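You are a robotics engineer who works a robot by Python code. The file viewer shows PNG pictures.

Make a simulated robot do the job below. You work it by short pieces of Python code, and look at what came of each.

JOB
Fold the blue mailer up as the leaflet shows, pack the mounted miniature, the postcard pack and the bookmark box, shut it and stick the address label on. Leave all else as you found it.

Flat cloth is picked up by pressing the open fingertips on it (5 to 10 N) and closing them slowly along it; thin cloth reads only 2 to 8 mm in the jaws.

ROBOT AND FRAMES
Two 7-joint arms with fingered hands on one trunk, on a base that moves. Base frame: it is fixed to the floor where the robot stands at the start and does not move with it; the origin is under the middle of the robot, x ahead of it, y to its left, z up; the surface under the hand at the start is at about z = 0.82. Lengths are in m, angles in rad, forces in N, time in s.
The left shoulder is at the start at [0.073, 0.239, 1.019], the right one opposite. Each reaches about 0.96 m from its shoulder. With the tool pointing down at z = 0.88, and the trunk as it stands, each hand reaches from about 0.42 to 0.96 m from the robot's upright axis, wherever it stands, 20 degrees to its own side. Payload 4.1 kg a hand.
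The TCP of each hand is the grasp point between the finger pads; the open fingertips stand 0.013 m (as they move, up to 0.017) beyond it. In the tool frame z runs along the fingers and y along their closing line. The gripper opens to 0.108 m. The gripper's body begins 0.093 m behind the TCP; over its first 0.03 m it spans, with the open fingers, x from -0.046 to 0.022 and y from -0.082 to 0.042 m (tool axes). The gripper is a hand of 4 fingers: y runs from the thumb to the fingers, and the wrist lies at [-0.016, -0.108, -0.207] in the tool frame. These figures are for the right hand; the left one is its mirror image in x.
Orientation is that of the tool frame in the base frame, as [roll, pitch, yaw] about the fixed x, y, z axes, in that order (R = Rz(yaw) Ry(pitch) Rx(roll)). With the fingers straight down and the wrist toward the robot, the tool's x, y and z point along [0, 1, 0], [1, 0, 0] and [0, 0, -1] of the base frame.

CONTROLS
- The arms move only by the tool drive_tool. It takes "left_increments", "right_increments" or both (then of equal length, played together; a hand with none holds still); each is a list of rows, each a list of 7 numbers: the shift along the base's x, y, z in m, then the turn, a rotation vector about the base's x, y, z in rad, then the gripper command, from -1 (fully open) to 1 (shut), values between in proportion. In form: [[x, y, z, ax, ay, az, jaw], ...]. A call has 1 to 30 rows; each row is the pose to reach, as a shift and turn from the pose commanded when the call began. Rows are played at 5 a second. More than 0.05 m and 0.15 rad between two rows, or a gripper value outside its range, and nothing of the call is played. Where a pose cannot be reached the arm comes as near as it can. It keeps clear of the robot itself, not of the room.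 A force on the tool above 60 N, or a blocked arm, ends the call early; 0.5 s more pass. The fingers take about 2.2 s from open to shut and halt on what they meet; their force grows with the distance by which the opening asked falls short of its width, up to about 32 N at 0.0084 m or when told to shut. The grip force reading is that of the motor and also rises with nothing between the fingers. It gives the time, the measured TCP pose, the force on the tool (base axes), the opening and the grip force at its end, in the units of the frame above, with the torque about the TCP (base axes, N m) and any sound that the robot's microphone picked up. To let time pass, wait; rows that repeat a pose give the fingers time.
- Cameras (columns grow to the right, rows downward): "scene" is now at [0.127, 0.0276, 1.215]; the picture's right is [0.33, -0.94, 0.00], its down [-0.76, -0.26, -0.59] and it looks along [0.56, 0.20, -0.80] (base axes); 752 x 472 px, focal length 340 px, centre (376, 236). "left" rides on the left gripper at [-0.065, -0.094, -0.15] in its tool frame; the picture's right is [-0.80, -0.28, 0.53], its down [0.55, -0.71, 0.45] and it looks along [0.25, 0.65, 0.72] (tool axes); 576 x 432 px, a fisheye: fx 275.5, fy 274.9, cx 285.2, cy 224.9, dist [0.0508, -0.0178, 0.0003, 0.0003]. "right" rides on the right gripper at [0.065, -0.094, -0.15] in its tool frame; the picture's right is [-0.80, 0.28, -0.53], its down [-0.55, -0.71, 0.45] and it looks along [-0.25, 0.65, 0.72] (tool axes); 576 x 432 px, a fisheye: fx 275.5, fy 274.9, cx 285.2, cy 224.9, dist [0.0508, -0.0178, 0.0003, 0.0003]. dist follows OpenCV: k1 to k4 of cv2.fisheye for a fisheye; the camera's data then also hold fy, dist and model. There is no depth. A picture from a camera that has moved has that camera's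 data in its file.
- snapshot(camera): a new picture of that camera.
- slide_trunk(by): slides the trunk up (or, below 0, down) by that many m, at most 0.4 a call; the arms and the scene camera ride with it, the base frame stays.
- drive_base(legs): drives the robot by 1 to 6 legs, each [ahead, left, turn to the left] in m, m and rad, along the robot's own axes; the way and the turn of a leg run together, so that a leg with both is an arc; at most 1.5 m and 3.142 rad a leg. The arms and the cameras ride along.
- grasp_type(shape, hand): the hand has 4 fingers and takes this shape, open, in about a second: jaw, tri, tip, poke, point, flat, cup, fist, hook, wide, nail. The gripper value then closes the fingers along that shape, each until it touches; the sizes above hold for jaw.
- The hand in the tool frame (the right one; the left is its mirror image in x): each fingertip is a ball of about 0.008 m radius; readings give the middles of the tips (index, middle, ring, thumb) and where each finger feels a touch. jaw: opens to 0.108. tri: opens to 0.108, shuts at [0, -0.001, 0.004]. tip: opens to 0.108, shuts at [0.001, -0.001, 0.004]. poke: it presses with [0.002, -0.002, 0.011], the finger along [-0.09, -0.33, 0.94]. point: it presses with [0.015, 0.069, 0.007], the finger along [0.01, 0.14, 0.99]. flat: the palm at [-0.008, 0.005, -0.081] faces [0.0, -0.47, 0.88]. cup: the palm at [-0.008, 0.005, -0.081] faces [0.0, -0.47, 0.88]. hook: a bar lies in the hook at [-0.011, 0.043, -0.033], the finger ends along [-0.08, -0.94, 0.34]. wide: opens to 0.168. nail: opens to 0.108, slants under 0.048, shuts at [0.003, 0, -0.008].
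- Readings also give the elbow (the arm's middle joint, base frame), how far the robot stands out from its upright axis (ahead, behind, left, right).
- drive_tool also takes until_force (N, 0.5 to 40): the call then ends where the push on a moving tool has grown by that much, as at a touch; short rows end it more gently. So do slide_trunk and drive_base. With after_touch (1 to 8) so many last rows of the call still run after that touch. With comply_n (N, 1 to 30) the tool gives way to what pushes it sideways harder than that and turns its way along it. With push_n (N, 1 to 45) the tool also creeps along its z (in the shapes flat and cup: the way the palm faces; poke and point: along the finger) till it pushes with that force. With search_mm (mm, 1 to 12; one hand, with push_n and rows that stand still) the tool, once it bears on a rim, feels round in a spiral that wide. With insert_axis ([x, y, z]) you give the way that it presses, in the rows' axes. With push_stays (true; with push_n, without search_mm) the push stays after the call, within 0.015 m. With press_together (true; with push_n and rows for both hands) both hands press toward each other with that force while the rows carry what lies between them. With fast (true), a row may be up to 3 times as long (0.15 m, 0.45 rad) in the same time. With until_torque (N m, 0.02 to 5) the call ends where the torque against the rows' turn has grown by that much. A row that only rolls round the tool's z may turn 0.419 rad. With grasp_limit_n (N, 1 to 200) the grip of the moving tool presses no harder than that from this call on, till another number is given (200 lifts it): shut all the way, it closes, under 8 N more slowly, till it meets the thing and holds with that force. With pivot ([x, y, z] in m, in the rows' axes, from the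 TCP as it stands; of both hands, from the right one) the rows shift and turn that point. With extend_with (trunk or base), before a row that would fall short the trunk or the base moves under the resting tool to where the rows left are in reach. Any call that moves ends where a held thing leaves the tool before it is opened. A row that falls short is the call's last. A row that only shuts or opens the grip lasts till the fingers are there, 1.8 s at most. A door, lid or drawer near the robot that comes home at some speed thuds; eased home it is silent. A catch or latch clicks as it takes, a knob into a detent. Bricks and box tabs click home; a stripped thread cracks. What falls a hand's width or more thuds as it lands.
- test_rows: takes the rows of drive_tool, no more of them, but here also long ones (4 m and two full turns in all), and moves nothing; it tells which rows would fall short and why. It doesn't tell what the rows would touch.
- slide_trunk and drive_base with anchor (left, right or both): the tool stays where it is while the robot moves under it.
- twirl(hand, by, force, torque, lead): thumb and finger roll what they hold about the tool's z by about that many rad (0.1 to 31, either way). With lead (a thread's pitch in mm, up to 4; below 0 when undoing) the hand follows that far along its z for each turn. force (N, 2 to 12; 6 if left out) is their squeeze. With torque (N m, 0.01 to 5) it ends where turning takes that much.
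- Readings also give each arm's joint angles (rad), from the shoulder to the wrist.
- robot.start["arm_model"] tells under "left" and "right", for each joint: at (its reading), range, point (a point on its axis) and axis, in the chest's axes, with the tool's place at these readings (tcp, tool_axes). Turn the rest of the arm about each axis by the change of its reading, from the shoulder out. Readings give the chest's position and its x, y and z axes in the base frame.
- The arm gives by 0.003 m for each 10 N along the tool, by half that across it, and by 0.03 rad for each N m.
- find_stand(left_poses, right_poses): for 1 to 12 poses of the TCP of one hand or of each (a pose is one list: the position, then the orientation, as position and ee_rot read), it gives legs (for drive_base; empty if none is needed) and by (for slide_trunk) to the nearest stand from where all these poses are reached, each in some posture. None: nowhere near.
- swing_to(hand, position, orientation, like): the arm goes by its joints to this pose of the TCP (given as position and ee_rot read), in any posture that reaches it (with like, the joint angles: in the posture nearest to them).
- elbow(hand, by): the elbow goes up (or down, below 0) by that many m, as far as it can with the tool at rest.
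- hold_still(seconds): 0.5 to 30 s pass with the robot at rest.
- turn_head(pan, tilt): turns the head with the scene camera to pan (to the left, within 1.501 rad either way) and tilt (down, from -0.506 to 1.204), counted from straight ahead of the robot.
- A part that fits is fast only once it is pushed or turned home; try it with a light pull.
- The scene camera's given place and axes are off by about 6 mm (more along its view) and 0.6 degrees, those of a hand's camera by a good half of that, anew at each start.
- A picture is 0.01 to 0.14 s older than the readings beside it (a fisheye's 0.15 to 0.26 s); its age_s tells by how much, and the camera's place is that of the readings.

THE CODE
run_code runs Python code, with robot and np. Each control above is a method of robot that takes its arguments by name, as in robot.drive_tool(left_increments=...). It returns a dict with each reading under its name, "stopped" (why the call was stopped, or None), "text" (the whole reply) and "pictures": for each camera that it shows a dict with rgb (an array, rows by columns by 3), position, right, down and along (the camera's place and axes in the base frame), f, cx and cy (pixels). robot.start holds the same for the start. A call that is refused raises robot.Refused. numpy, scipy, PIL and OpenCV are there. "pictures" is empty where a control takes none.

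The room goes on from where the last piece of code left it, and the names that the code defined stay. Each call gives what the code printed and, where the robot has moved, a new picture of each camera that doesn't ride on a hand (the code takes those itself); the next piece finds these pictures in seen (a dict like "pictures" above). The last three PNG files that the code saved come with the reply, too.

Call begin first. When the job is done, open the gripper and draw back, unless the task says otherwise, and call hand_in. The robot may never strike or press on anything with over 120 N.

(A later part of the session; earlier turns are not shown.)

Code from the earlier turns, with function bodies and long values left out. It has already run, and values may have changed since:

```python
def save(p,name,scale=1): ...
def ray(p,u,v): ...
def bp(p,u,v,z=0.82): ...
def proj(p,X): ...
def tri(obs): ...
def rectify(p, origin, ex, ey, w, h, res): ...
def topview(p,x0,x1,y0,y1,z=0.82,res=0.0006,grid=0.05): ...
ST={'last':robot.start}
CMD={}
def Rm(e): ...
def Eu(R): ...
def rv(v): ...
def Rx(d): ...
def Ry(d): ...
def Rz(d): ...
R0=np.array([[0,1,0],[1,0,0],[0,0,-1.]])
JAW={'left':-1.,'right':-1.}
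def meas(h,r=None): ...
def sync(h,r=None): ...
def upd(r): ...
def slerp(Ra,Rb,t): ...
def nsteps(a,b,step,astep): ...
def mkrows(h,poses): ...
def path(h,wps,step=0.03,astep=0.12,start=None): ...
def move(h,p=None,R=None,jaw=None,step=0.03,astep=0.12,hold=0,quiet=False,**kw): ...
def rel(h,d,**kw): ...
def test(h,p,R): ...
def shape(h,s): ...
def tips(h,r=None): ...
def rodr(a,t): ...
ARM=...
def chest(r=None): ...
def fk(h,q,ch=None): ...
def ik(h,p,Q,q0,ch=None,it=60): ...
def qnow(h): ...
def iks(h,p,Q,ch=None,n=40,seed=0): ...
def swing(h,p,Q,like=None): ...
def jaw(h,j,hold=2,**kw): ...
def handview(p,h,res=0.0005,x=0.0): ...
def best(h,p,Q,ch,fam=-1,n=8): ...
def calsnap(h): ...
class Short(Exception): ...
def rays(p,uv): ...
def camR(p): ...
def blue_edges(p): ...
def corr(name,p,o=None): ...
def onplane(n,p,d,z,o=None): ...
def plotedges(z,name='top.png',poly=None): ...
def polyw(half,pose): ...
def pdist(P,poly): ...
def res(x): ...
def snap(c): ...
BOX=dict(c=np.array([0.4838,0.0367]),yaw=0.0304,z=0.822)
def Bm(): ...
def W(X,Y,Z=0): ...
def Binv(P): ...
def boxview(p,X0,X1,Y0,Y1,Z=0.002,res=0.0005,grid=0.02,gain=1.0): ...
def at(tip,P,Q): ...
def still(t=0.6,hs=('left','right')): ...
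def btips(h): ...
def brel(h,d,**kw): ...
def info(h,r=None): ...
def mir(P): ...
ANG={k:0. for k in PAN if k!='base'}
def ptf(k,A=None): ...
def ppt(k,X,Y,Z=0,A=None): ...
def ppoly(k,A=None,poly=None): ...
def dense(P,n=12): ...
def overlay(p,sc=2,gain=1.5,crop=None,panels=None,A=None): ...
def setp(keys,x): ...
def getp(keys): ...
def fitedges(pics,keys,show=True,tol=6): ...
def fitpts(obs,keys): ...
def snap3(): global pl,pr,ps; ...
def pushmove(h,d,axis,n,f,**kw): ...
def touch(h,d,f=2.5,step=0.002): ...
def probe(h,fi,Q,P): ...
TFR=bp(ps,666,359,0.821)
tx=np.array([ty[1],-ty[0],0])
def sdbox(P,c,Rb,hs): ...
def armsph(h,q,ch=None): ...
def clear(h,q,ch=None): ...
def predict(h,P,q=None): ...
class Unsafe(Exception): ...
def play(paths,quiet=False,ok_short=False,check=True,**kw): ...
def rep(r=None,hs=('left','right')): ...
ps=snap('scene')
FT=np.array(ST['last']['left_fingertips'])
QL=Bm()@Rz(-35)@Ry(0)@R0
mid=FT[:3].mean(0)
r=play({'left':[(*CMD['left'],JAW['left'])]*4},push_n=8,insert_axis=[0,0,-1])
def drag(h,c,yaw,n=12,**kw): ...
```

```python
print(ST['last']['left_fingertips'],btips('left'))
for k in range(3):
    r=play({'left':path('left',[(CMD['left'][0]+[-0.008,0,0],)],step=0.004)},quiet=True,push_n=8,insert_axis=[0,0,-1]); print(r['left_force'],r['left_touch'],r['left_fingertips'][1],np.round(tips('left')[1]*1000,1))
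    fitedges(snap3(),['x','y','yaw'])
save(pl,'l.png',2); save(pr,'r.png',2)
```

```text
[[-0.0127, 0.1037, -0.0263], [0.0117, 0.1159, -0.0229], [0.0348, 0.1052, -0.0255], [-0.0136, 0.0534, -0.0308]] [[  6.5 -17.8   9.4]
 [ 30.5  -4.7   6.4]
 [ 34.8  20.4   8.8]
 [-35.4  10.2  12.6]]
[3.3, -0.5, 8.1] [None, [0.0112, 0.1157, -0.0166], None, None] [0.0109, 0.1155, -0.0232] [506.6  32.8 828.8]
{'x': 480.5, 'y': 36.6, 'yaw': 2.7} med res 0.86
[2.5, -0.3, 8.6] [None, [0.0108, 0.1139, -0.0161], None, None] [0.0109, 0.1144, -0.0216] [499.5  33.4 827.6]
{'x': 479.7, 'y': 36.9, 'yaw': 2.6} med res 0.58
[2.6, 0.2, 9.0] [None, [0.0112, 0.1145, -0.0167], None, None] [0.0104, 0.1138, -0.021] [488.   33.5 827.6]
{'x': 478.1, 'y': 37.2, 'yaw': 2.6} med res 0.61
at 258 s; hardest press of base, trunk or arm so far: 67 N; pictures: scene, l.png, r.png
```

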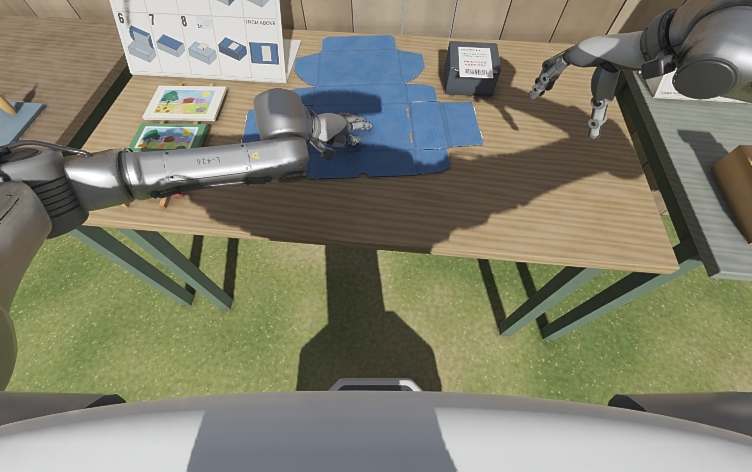

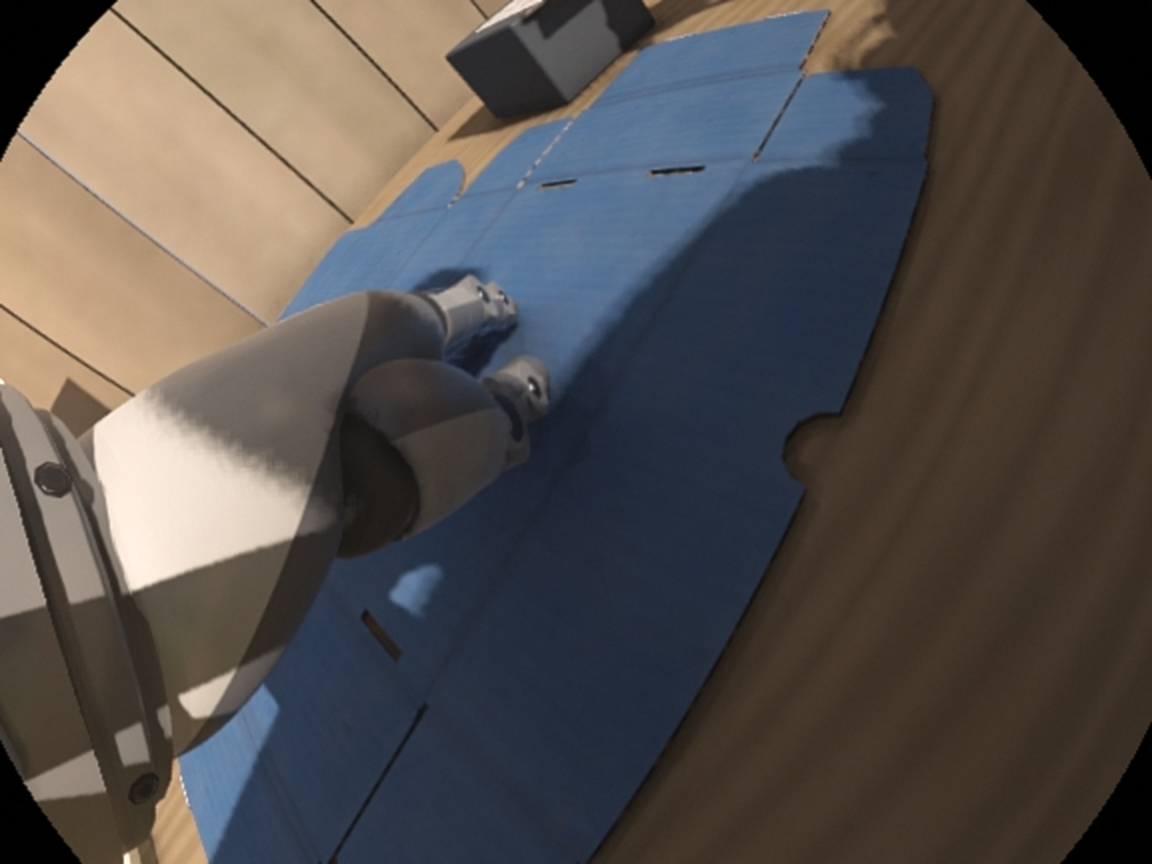

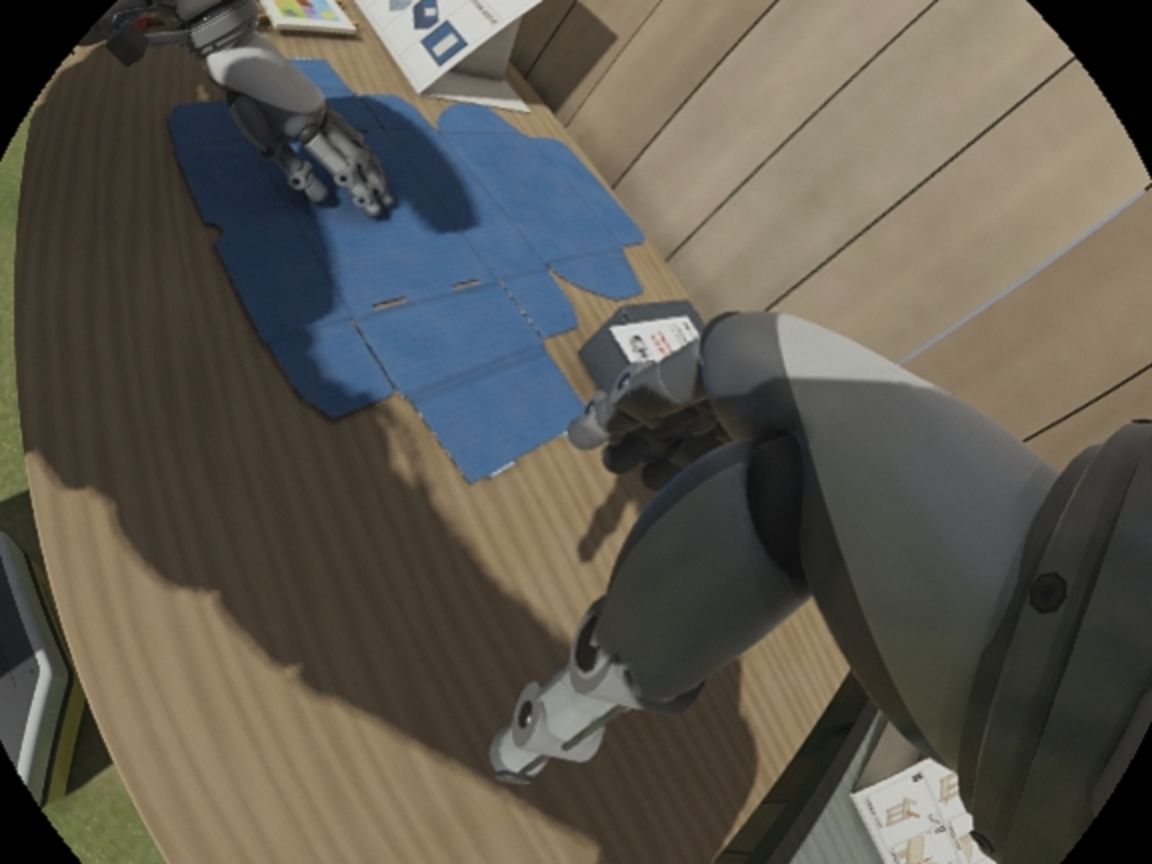

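```python
rel('left',[0,0,0.07],quiet=True); shape('left','poke'); shape('right','poke')
PK={'right':np.array([0.0035,-0.0017,0.003]),'left':np.array([-0.0035,-0.0017,0.003])}
print(ST['last']['left_fingertips'],ST['last']['right_fingertips'])
QL=Ry(-12)@R0; QR=Rx(-14)@Ry(-18)@R0
move('left',at(PK['left'],W(0.095,0.24,0.07),QL),QL,quiet=True)
move('right',at(PK['right'],W(0.05,-0.12,0.16),QR),QR,quiet=True)
move('right',at(PK['right'],W(0.12,-0.14,0.06),QR),QR,hold=1)
fitedges(snap3(),['x','y','yaw'])
move('right',at(PK['right'],W(0.161,-0.148,0.03),QR),QR,hold=2)
move('left',at(PK['left'],W(0.09,0.24,0.03),QL),QL,hold=2)
snap3(); save(overlay(pr),'r.png'); save(overlay(pl),'l.png'); print(qnow('left'),qnow('right'))
```

```text
[[-0.0026, 0.0008, 0.0027], [0.009, -0.0046, -0.0511], [0.027, -0.0073, -0.0599], [-0.0057, -0.0031, -0.0441]] [[0.0016, 0.0033, 0.0041], [-0.0093, -0.0042, -0.0492], [-0.0268, -0.0086, -0.0537], [0.0067, -0.0005, -0.0423]]
R box [ 118.1 -140.6   65.6] F [0.2, 0.5, 0.5] T [0.01, 0.0, 0.0] gap 0.0 gf 0.0 err [-2.6  1.9  1.5]
{'x': 478.8, 'y': 38.3, 'yaw': 2.4} med res 0.72
R box [ 159.5 -148.7   36.2] F [0.5, 0.17, 0.04] T [0.04, 0.0, 0.0] gap 0.0 gf 0.1 err [-2.2  1.8  2.1]
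L box [ 87.4 244.7  27.7] F [0.03, 0.19, 0.35] T [-0.06, 0.0, 0.0] gap 0.0 gf 0.2 err [-3.8  1.1 -5.6]
[ 0.923  0.801 -1.115  1.351  0.508 -0.791  1.079] [ 1.143  0.253 -1.201  0.696  0.229 -0.785  1.084]
at 272 s; hardest press of base, trunk or arm so far: 67 N; pictures: scene, r.png, l.png
```

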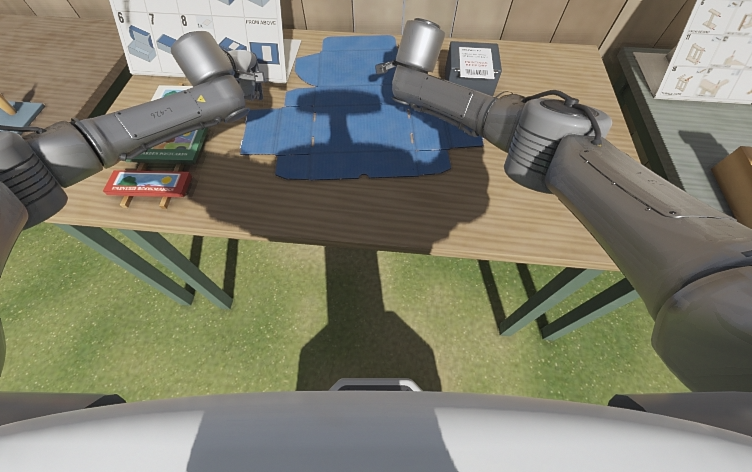

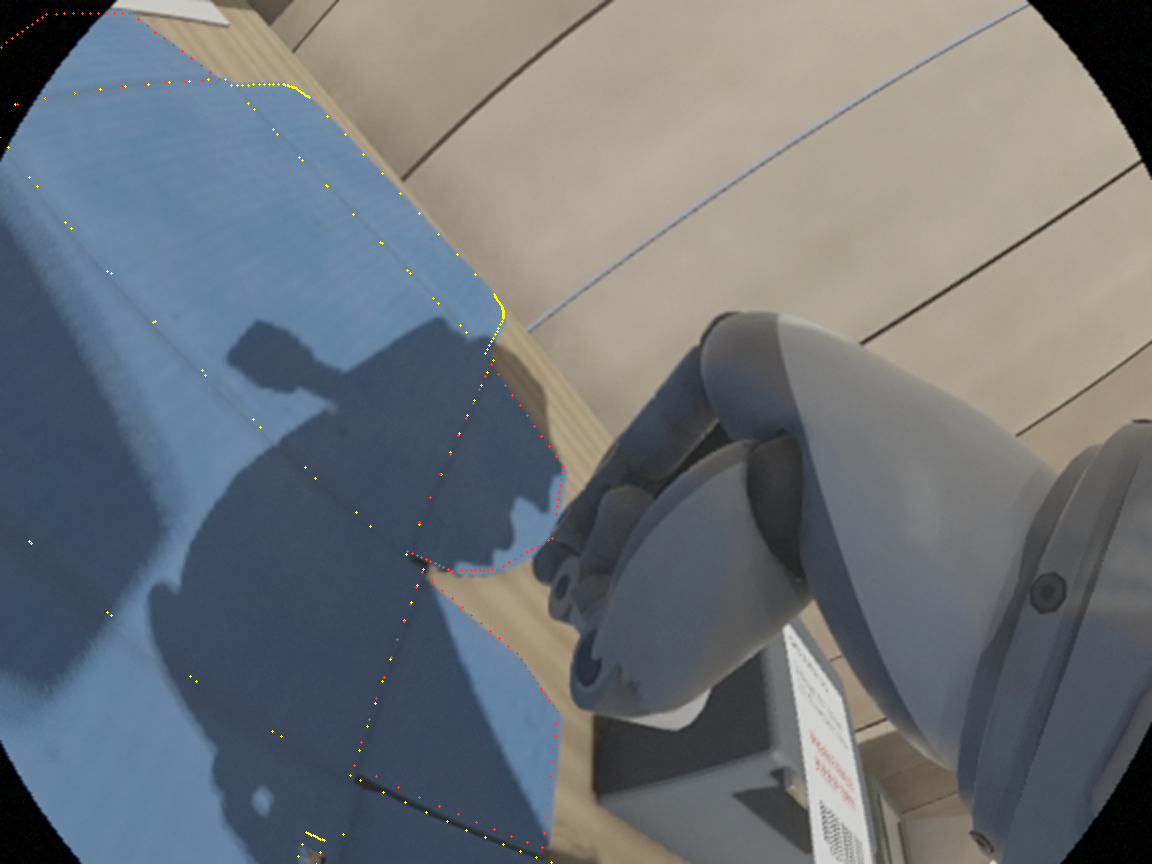

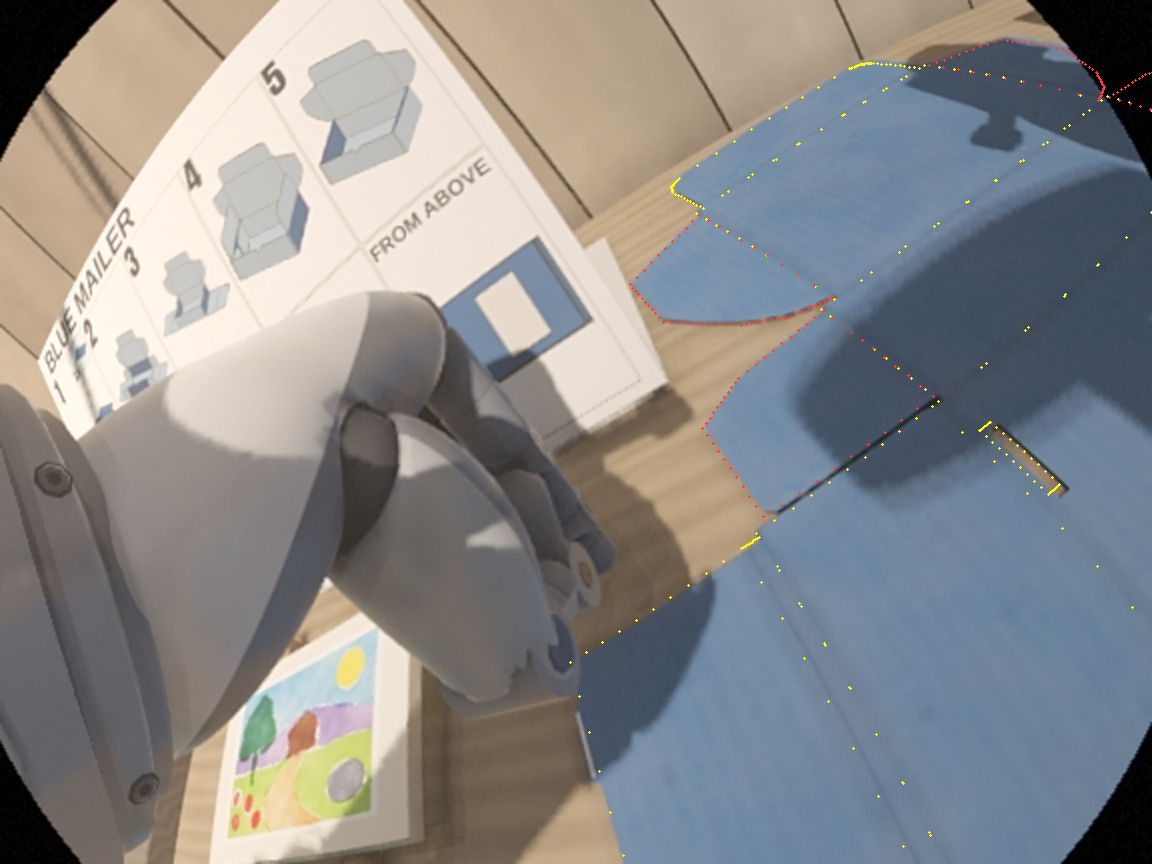

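```python
def relax(h,k=0.6):
    r=ST['last']; F=r.get(h+'_mean force')
    if F is not None and np.linalg.norm(F)<0.8:
        p,Q=meas(h); CMD[h]=(CMD[h][0]+k*(p-CMD[h][0]),slerp(CMD[h][1],Q,k))
def goto(h,p,R=None,jaw=None,tol=0.0015,quiet=True,**kw):
    r=move(h,p,R,jaw,hold=2,quiet=True,**kw); R=CMD[h][1] if R is None else R
    for _ in range(2):
        if r['stopped'] or np.linalg.norm(meas(h)[0]-p)<tol: break
        relax(h); r=move(h,p,R,hold=2,quiet=True)
    if not quiet: rep(r,[h])
    return r
def tipat(h,fi,P,Q): return at(ST['last'][h+'_fingertips'][fi],P,Q)
sync('left');sync('right')
goto('right',tipat('right',0,W(0.161,-0.148,0.018),QR),QR); touch('right',[0,0,-0.016],2); info('right')
goto('left',tipat('left',0,W(0.085,0.24,0.018),QL),QL); touch('left',[0,0,-0.016],2); info('left')
def both(dl,dr,n,**kw):
    P={h:[(CMD[h][0]+np.array(d,float)*k/n,CMD[h][1],JAW[h]) for k in range(1,n+1)] for h,d in (('left',dl),('right',dr))}
    return play(P,**kw)
c0=BOX['c'].copy()
both([-0.03,0,0],[-0.03,0,0],8,push_n=3,insert_axis=[0,0,-1])
BOX['c']=c0+[-0.022,0]; fitedges(snap3(),['x','y','yaw']); info('left');info('right')
```

```text
R [ 161.8 -151.1   10.2] F [-0.3, -0.5, 0.6] idx [ 164.9 -150.3    6.8] th [ 145.5 -134.1   49. ] touch None STOP
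L [ 83.4 243.    9.5] F [-0.2, 0.7, 1.2] idx [ 84.6 240.4   7. ] th [ 70.8 237.9  52. ] touch [[-0.0044, 0.0048, 0.012], None, None, None] STOP
L box [ 53.2 244.4   9.2] F [0.6, 0.5, 3.4] T [0.03, 0.0, 0.0] gap 0.0 gf 0.0 err [0. 0. 0.]
R box [ 131.1 -150.4   10. ] F [1.2, -1.1, 4.5] T [0.01, -0.02, 0.02] gap 0.0 gf 0.1 err [0. 0. 0.]
   left_touch: [[-0.0049, -0.0005, 0.0101], -, -, -] | right_touch: [[0.0053, 0.0009, 0.0115], -, -, -]
{'x': 455.8, 'y': 37.5, 'yaw': 2.9} med res 0.34
L [ 78.2 243.6   9.2] F [0.6, 0.5, 3.4] idx [ 76.5 239.9   7.5] th [ 65.1 237.4  52.1] touch [[-0.0049, -0.0005, 0.0101], None, None, None] None
R [ 152.9 -151.8   10. ] F [1.2, -1.1, 4.5] idx [ 152.8 -149.8    6.3] th [ 136.6 -134.8   48.7] touch [[0.0053, 0.0009, 0.0115], None, None, None] None
at 281 s; hardest press of base, trunk or arm so far: 67 N; pictures: scene
```

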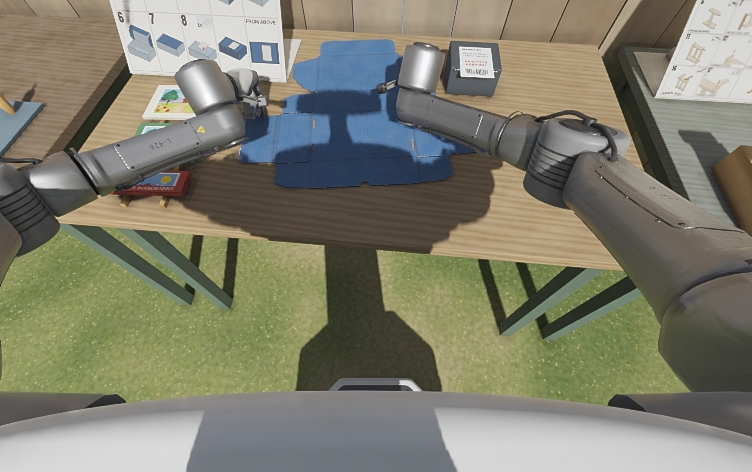

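```python
def drag2(c,yaw,n,f=3):
    dy=yaw-BOX['yaw']; P={}
    for h in ARM:
        p,Q=CMD[h]; c0=np.r_[BOX['c'],p[2]]; P[h]=[(c0+(np.r_[c,p[2]]-c0)*k/n+rv([0,0,dy*k/n])@(p-c0),Q,JAW[h]) for k in range(1,n+1)]
    r=play(P,push_n=f,insert_axis=[0,0,-1],quiet=True); BOX['c']=np.array(c,float); BOX['yaw']=yaw; return r
BOX['z']=0.8205
drag2([0.38,0.032],np.radians(1),12); fitedges(snap3(),['x','y','yaw']); info('left');info('right')
drag2([0.29,0.024],np.radians(-4),14); fitedges(snap3(),['x','y','yaw']); info('left');info('right')
save(overlay(ps),'s.png')
```

```text
low elbow right [0.1247, -0.3334, 1.0176]
{'x': 382.9, 'y': 33.5, 'yaw': 1.5} med res 0.45
L [ 77.4 240.5   9.9] F [1.6, 0.4, 3.0] idx [ 77.4 237.9   6.6] th [ 64.4 234.   52.8] touch [[-0.0053, 0.0003, 0.0104], None, None, None] None
R [ 147.6 -155.8   10.5] F [0.7, 0.3, 2.9] idx [ 151.3 -155.     7. ] th [ 130.9 -139.3   49.3] touch [[0.0051, 0.0047, 0.0118], None, None, None] None
  low elbow left [0.0017, 0.5234, 1.0265]
  low elbow right [0.0692, -0.3989, 0.9868]
{'x': 292.2, 'y': 29.8, 'yaw': -4.7} med res 1.03
L [ 73.1 235.8   9.3] F [0.3, -0.2, 3.3] idx [ 73.9 234.    6.4] th [ 61.5 229.7  51.9] touch [[-0.0047, 0.0025, 0.0106], None, None, None] None
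R [ 145.8 -157.6   10.3] F [1.4, 0.0, 4.0] idx [ 149.8 -155.7    6.8] th [ 127.4 -142.9   49.1] touch [[0.0052, 0.0072, 0.0136], None, None, None] None
at 287 s; hardest press of base, trunk or arm so far: 67 N; pictures: scene, s.png
```

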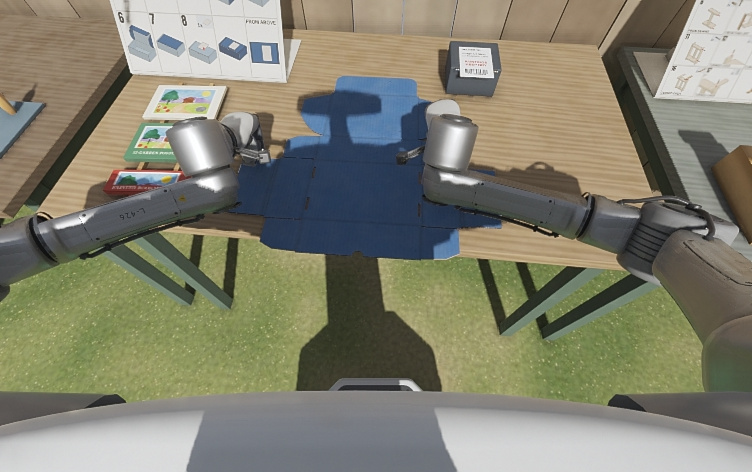

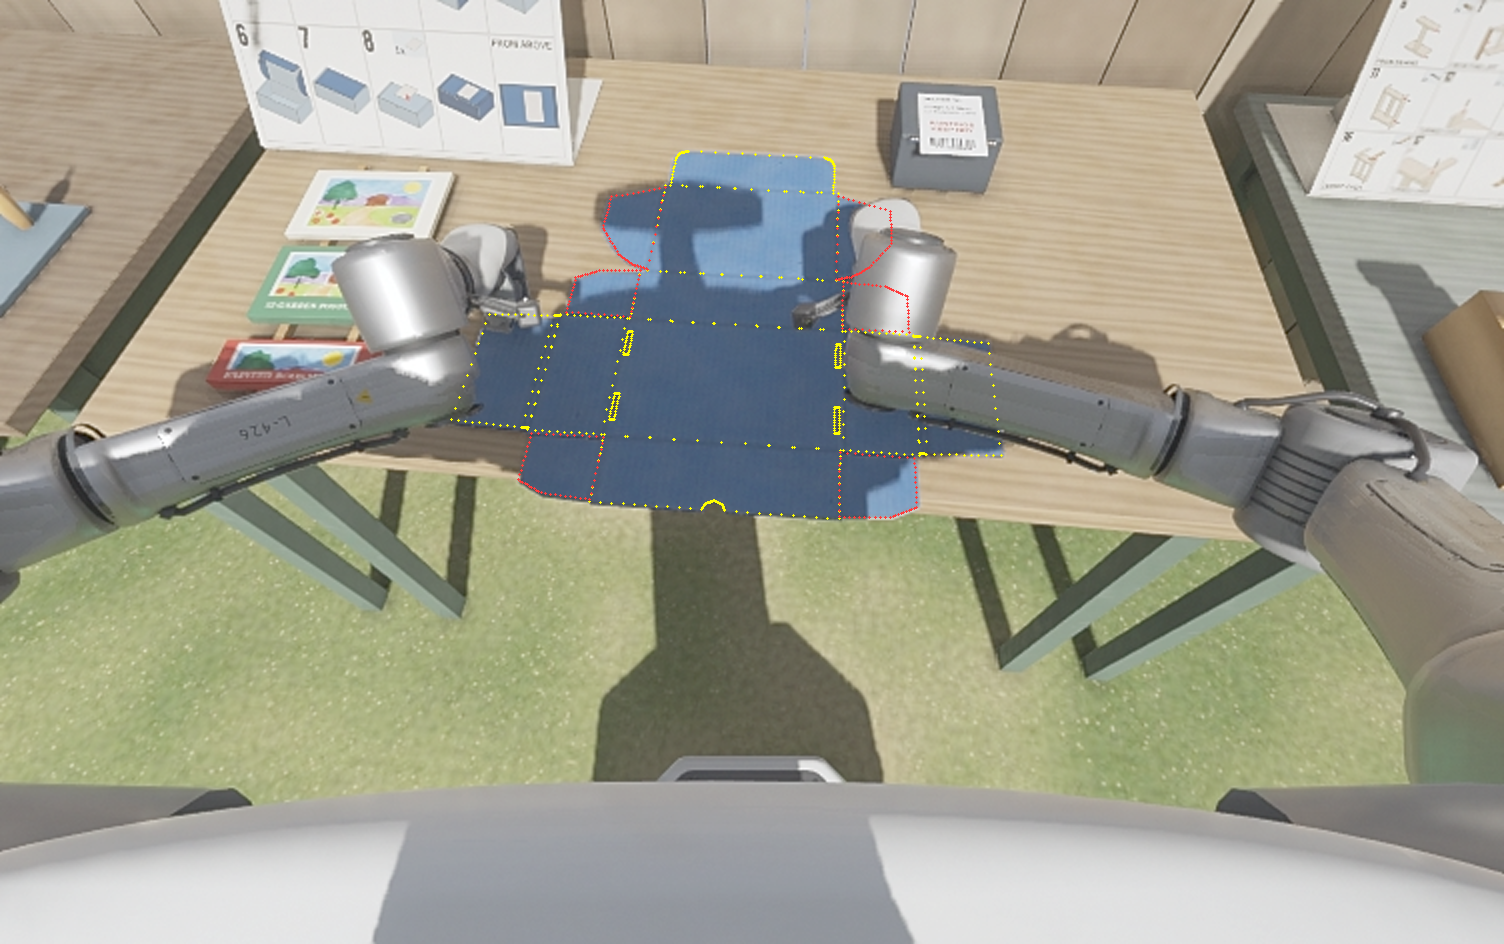

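```python
drag2([0.220,0.030],np.radians(-5.5),12); 
both([0.004,0,0.08],[0.004,0,0.08],4,quiet=True)
r=upd(robot.drive_base(legs=[[-0.13,0.04,-0.09]])); sync('left');sync('right'); print(r['robot x, y, heading'])
for h in ARM:
    r=upd(robot.elbow(hand=h,by=0.15)); print(qnow(h),r[h+'_elbow']); sync(h)
fitedges(snap3(),['x','y','yaw','F'])
print((np.r_[BOX['c'],0]-TFR*[1,1,0])@tx)
save(overlay(ps),'s.png')
```

```text
low elbow left [-0.0394, 0.5438, 1.0171]
  low elbow right [0.0312, -0.4191, 0.9659]
  low elbow right [0.0581, -0.421, 0.9933]
[-0.4018, 0.0569, -0.097]
[ 1.103  1.274 -1.658  2.288  0.148 -1.122  1.82 ] [-0.0479, 0.5806, 1.2019]
[ 1.117  0.874 -1.592  2.15   0.14  -1.541  1.635] [-0.0487, -0.4315, 1.1375]
{'x': 217.1, 'y': 33.3, 'yaw': -6.0, 'F': 2.3} med res 0.44
0.04749548666220304
at 296 s; hardest press of base, trunk or arm so far: 67 N; pictures: scene, s.png
```

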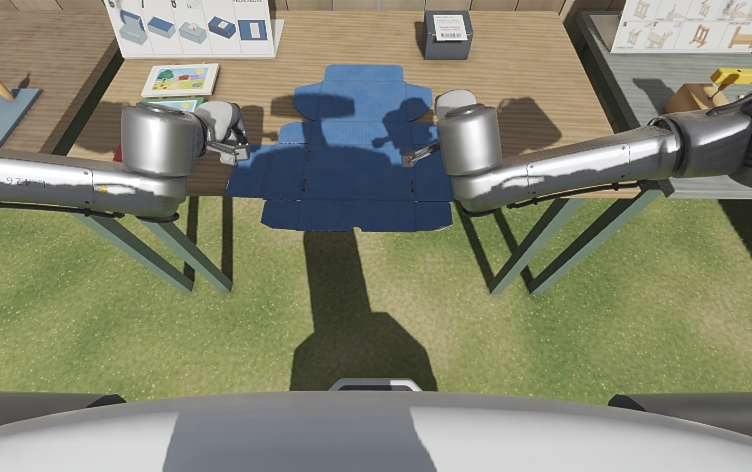

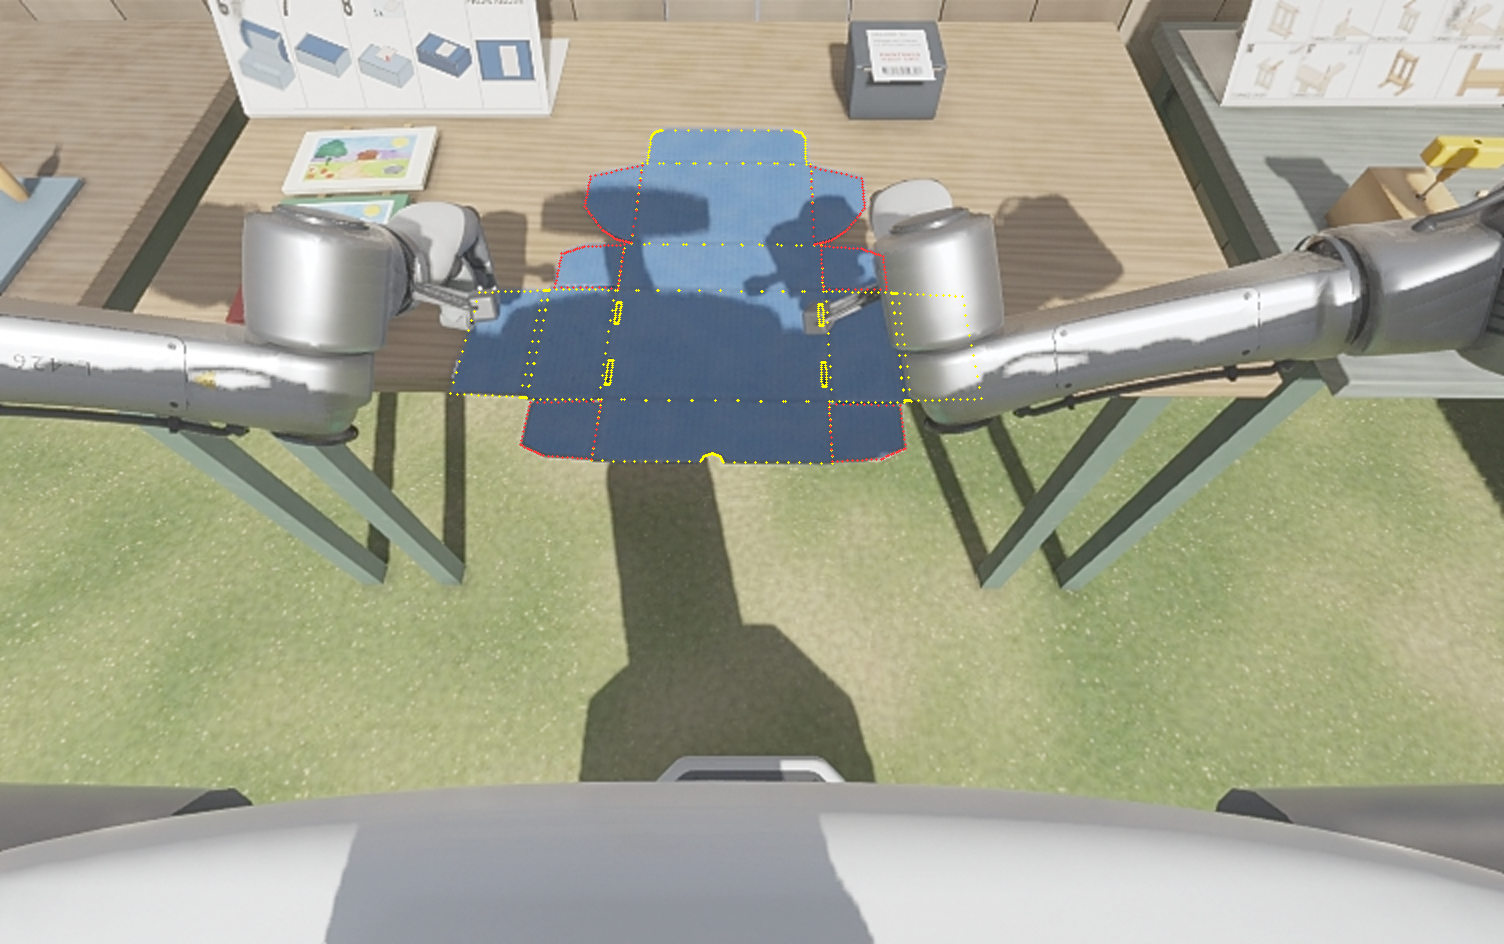

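```python
print(Binv(bp(ps,210,195,0.8205)),Binv(bp(ps,560,197.5,0.8205)))
ANG['F']=0
shape('left','jaw'); shape('right','nail'); jaw('right',0.15); sync('left');sync('right')
QL=Bm()@Rz(-80)@R0
move('left',W(0.035,0.10,0.07),QL,jaw=-0.2,quiet=True)
goto('left',W(0.035,0.085,0.025),QL); touch('left',[0,0,-0.02],3)
def hold(h,f=10,n=4,**kw):
    return play({h:[(*CMD[h],JAW[h])]*n},push_n=f,push_stays=True,quiet=True,insert_axis=[0,0,-1],**kw)
hold('left',10); info('left')
QR=Bm()@Ry(-30)@R0
move('right',tipat('right',3,W(-0.10,-0.08,0.08),QR),QR,quiet=True)
move('right',tipat('right',3,W(-0.185,-0.05,0.04),QR),QR,quiet=True)
goto('right',tipat('right',3,W(-0.185,-0.05,-0.014),QR),QR)
goto('right',tipat('right',3,W(-0.139,-0.05,-0.014),QR),QR,step=0.01); info('right'); print(qnow('right'),ST['last']['right_elbow'])
snap3(); save(overlay(pr),'r.png'); save(overlay(pl),'l.png')
```

```text
[-0.0674  0.3085  0.    ] [-0.0655 -0.4219  0.    ]
L [36.3 84.4 15.3] F [-0.21, 0.9, 8.28] idx [34.9 43.  10.9] th [ 33.2 125.7  11.6] touch [[-0.0135, 0.0419, 0.0128], [0.0113, 0.0393, 0.0126], None, [0.0013, -0.0469, 0.012]] None
  low elbow right [-0.0639, -0.3201, 0.981]
  low elbow right [-0.1208, -0.3294, 0.9304]
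  low elbow right [-0.1191, -0.3259, 0.9308]
  low elbow right [-0.1104, -0.3325, 0.9432]
  low elbow right [-0.1112, -0.3332, 0.9435]
R [-108.1  -48.3   -6.8] F [-0.06, 0.05, -0.18] idx [-84.7 -48.2  16.2] th [-139.7  -50.1  -14.4] touch None None
[ 0.682  0.476 -1.604  2.007 -0.517 -1.707  1.756] [-0.1112, -0.3332, 0.9435]
at 316 s; hardest press of base, trunk or arm so far: 67 N; pictures: scene, r.png, l.png
```

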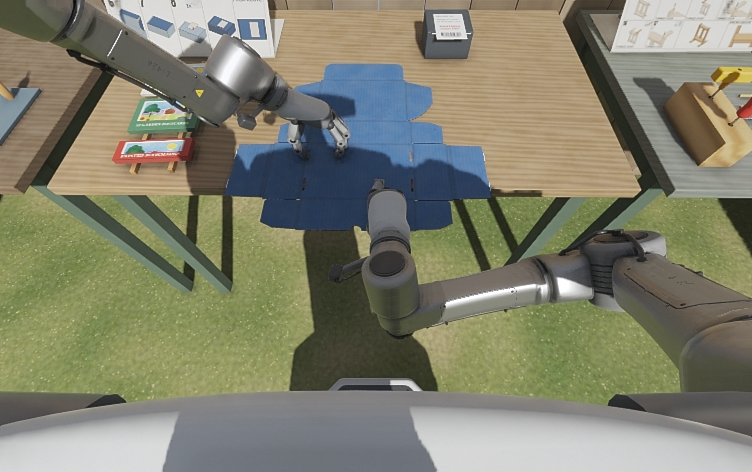

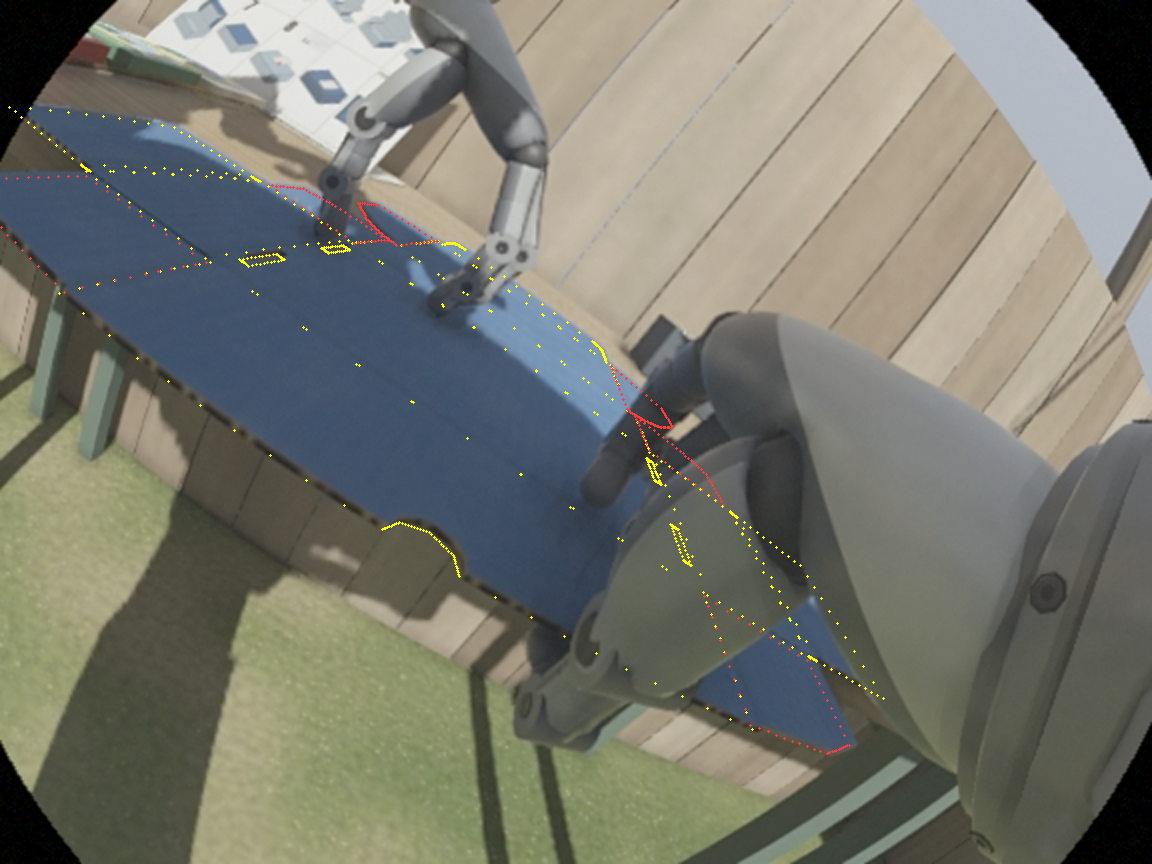

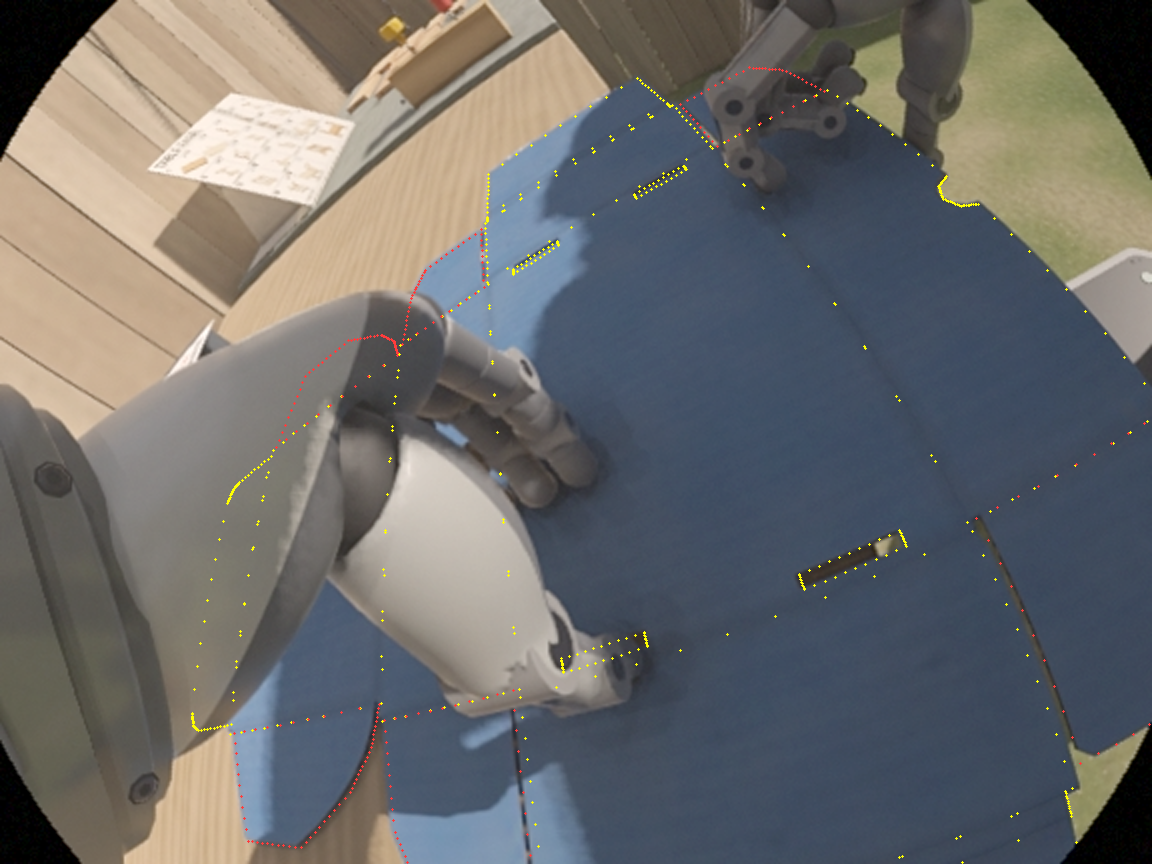

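```python
def arcF(a,r=0.062,off=0.0105,Y=-0.05):
    a=np.radians(a); u=np.array([-np.cos(a),0,np.sin(a)]); n=np.array([np.sin(a),0,np.cos(a)])
    return np.array([-0.077,Y,0.001])+u*r-n*off,u,n
def goF(angs,Q,h='right',fi=3,log=True,**kw):
    for a in angs:
        P,u,n=arcF(a,**kw); r=move(h,tipat(h,fi,W(*P),Q),Q,step=0.008,hold=2,quiet=True); F=np.array(r[h+'_mean force'])@Bm()
        if log: print(a,'Fn',round(-F@n,2),'Fr',round(F@u,2),'tip',btips(h)[fi],'touch',[i for i,t in enumerate(r.get(h+'_touch') or []) if t is not None])
        if np.linalg.norm(F)>9: print('big force'); break
goF([0,5,10,15,20,30,40,50],QR)
goF([45,40,35,30,25,20,15],QR)
fitedges(snap3(),['F']); save(overlay(pr),'r.png'); save(overlay(pl),'l.png')
```

```text
low elbow right [-0.107, -0.333, 0.9458]
0 Fn -0.16 Fr -0.2 tip [-138.1  -49.1   -9.7] touch []
  low elbow right [-0.107, -0.333, 0.9458]
5 Fn 0.65 Fr -0.57 tip [-140.1  -49.6   -5.7] touch [3]
  low elbow right [-0.107, -0.333, 0.9458]
10 Fn 2.1 Fr -0.76 tip [-140.4  -49.7    0.5] touch [3]
  low elbow right [-0.1011, -0.335, 0.9497]
15 Fn 2.4 Fr 0.26 tip [-139.7  -49.9    3.2] touch [3]
  low elbow right [-0.1016, -0.3363, 0.951]
20 Fn 3.23 Fr 0.19 tip [-136.8  -49.3   12.3] touch [3]
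  low elbow right [-0.0984, -0.3369, 0.9589]
30 Fn 4.45 Fr 0.47 tip [-135.3  -51.1   20.8] touch [3]
  low elbow right [-0.0918, -0.3353, 0.9588]
40 Fn 4.72 Fr 0.27 tip [-130.2  -51.9   31.1] touch [3]
  low elbow right [-0.0871, -0.337, 0.9643]
50 Fn 5.25 Fr -0.24 tip [-124.5  -50.2   39.2] touch [3]
  low elbow right [-0.0907, -0.3366, 0.9614]
45 Fn 3.48 Fr -0.83 tip [-127.4  -49.4   37.4] touch [3]
  low elbow right [-0.0923, -0.331, 0.9592]
40 Fn 1.97 Fr -1.73 tip [-130.7  -48.3   31. ] touch [3]
  low elbow right [-0.0945, -0.3323, 0.9558]
35 Fn 1.96 Fr -2.01 tip [-133.5  -49.    26.6] touch [3]
  low elbow right [-0.0969, -0.3329, 0.9578]
30 Fn 2.44 Fr -1.7 tip [-134.3  -48.6   21.2] touch [3]
  low elbow right [-0.0956, -0.3331, 0.9547]
25 Fn 1.89 Fr -1.83 tip [-136.3  -47.6   17.7] touch [3]
  low elbow right [-0.0986, -0.3346, 0.9498]
20 Fn 2.09 Fr -1.16 tip [-140.7  -50.    10.8] touch [3]
  low elbow right [-0.0995, -0.3351, 0.9469]
15 Fn 2.05 Fr -0.02 tip [-139.1  -49.     6.3] touch [3]
{'F': 13.9} med res 0.94
at 330 s; hardest press of base, trunk or arm so far: 67 N; pictures: scene, r.png, l.png
```

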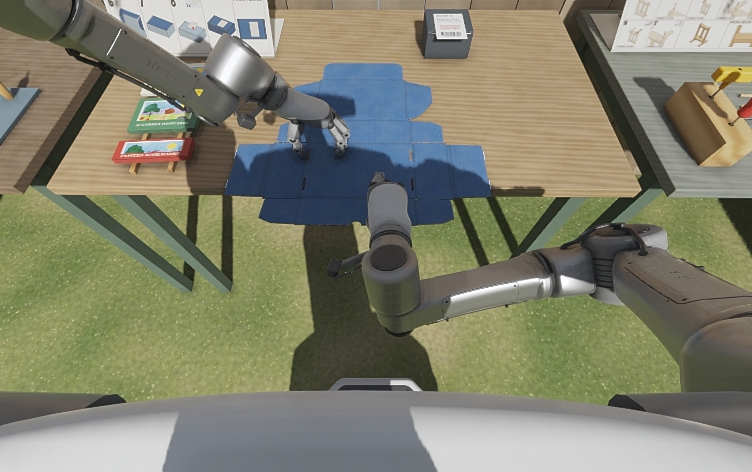

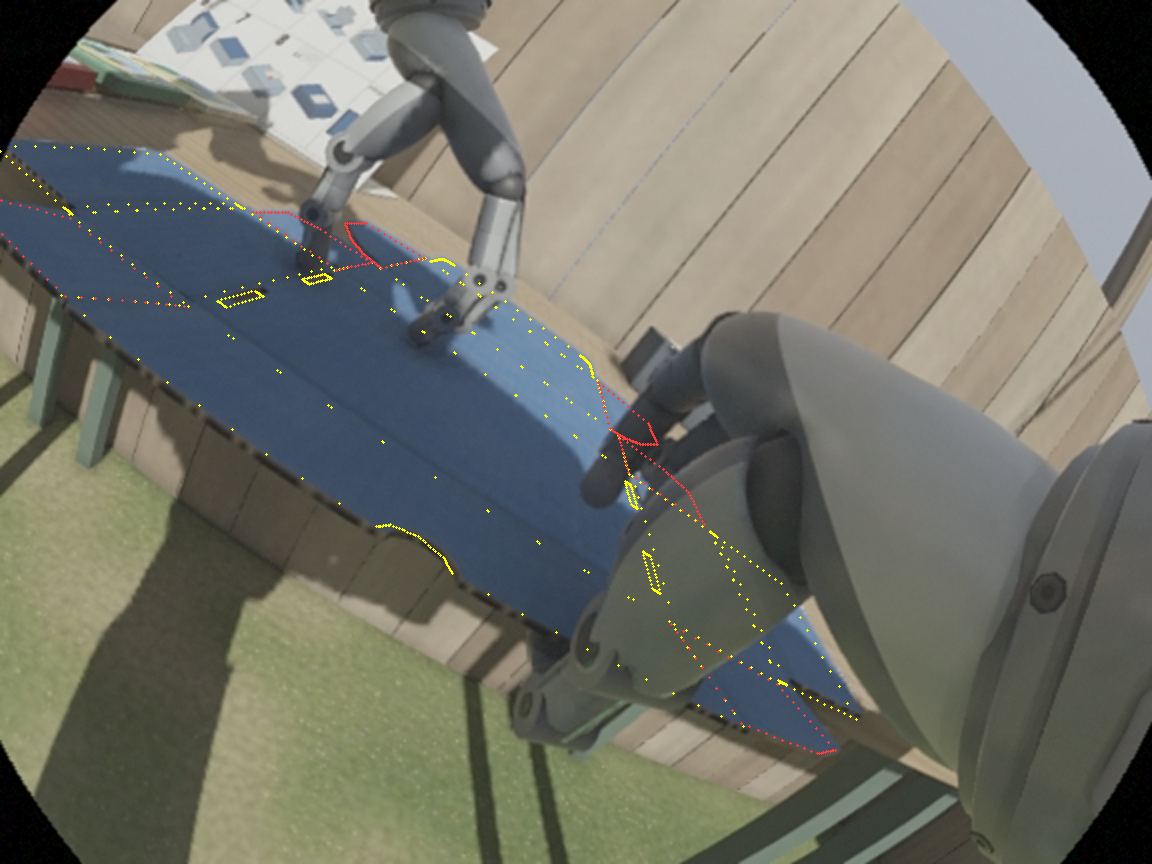

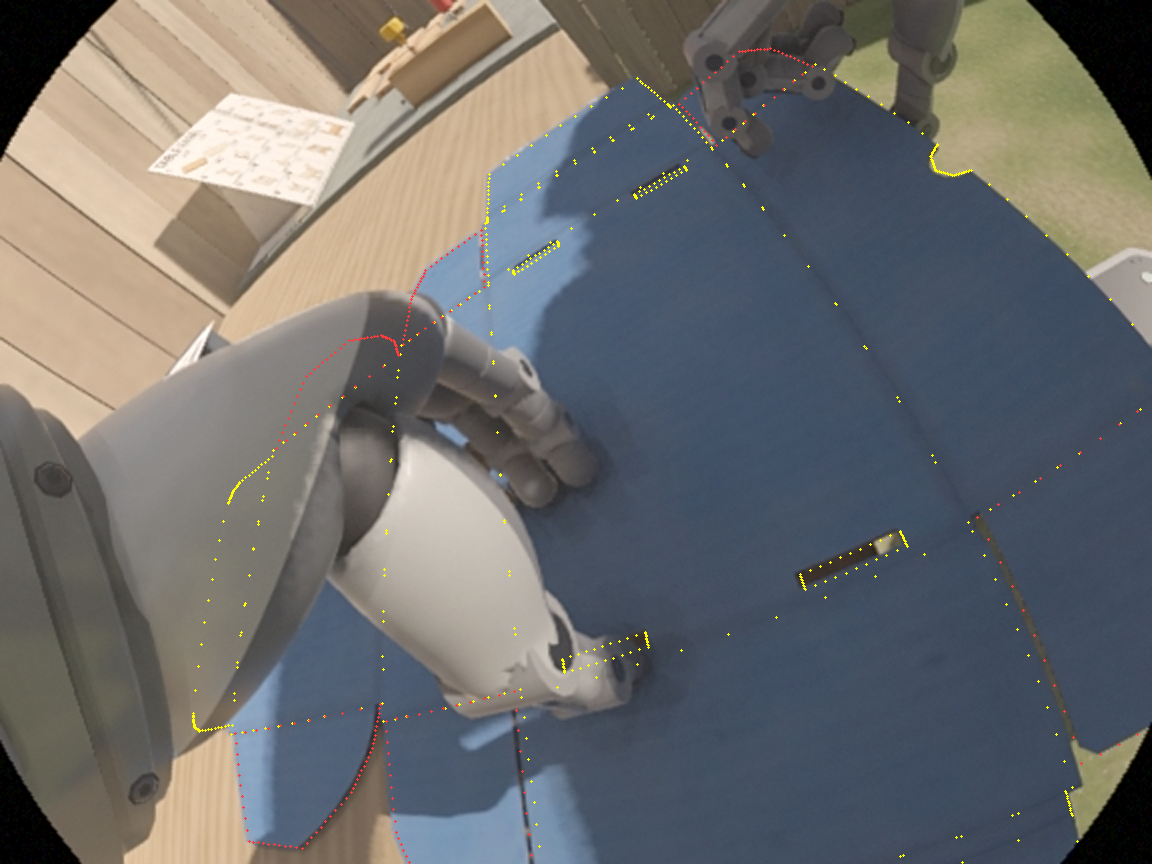

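```python
_play3=play
import io,contextlib
LOW=[0.90]
def play(paths,quiet=False,**kw):
    buf=io.StringIO()
    try:
        with contextlib.redirect_stdout(buf): r=_play3(paths,quiet=quiet,**kw)
    finally:
        t='\n'.join(l for l in buf.getvalue().split('\n') if l and 'low elbow' not in l)
        if t: print(t)
    for h in paths:
        c=clear(h,qnow(h))
        if c[0]<0.03: print('  small clearance',h,c)
    return r
info('left'); print(btips('left'))
goF([10,5,0,-3],QR); info('left')
fitedges(snap3(),['x','y','yaw','F']); save(overlay(pr),'r.png')
```

```text
L [36.3 84.2 15. ] F [0.71, 0.08, 8.59] idx [34.5 46.3 11.5] th [ 32.6 121.1  12.3] touch [[-0.0125, 0.039, 0.0124], [0.0082, 0.0387, 0.0135], None, [-0.0003, -0.0402, 0.012]] None
[[ 34.5  46.3  11.5]
 [ 52.6  46.9  11.7]
 [ 68.9  48.3  15.4]
 [ 32.6 121.1  12.3]]
10 Fn 1.59 Fr 0.51 tip [-139.4  -47.8   -0.1] touch [3]
5 Fn 1.17 Fr 0.09 tip [-137.3  -48.2   -3.7] touch [3]
0 Fn 0.22 Fr -0.56 tip [-139.6  -48.2   -9.8] touch []
-3 Fn 0.2 Fr -0.06 tip [-139.4  -50.   -12. ] touch []
L [36.1 84.5 14.6] F [1.01, -0.85, 9.87] idx [35.3 45.9 10.9] th [ 32.5 121.4  11.9] touch [[-0.0114, 0.0396, 0.0113], [0.0114, 0.0387, 0.0122], None, [0.0001, -0.0406, 0.0118]] None
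{'x': 218.9, 'y': 32.7, 'yaw': -5.9, 'F': 4.4} med res 0.5
at 333 s; hardest press of base, trunk or arm so far: 67 N; pictures: scene, r.png
```

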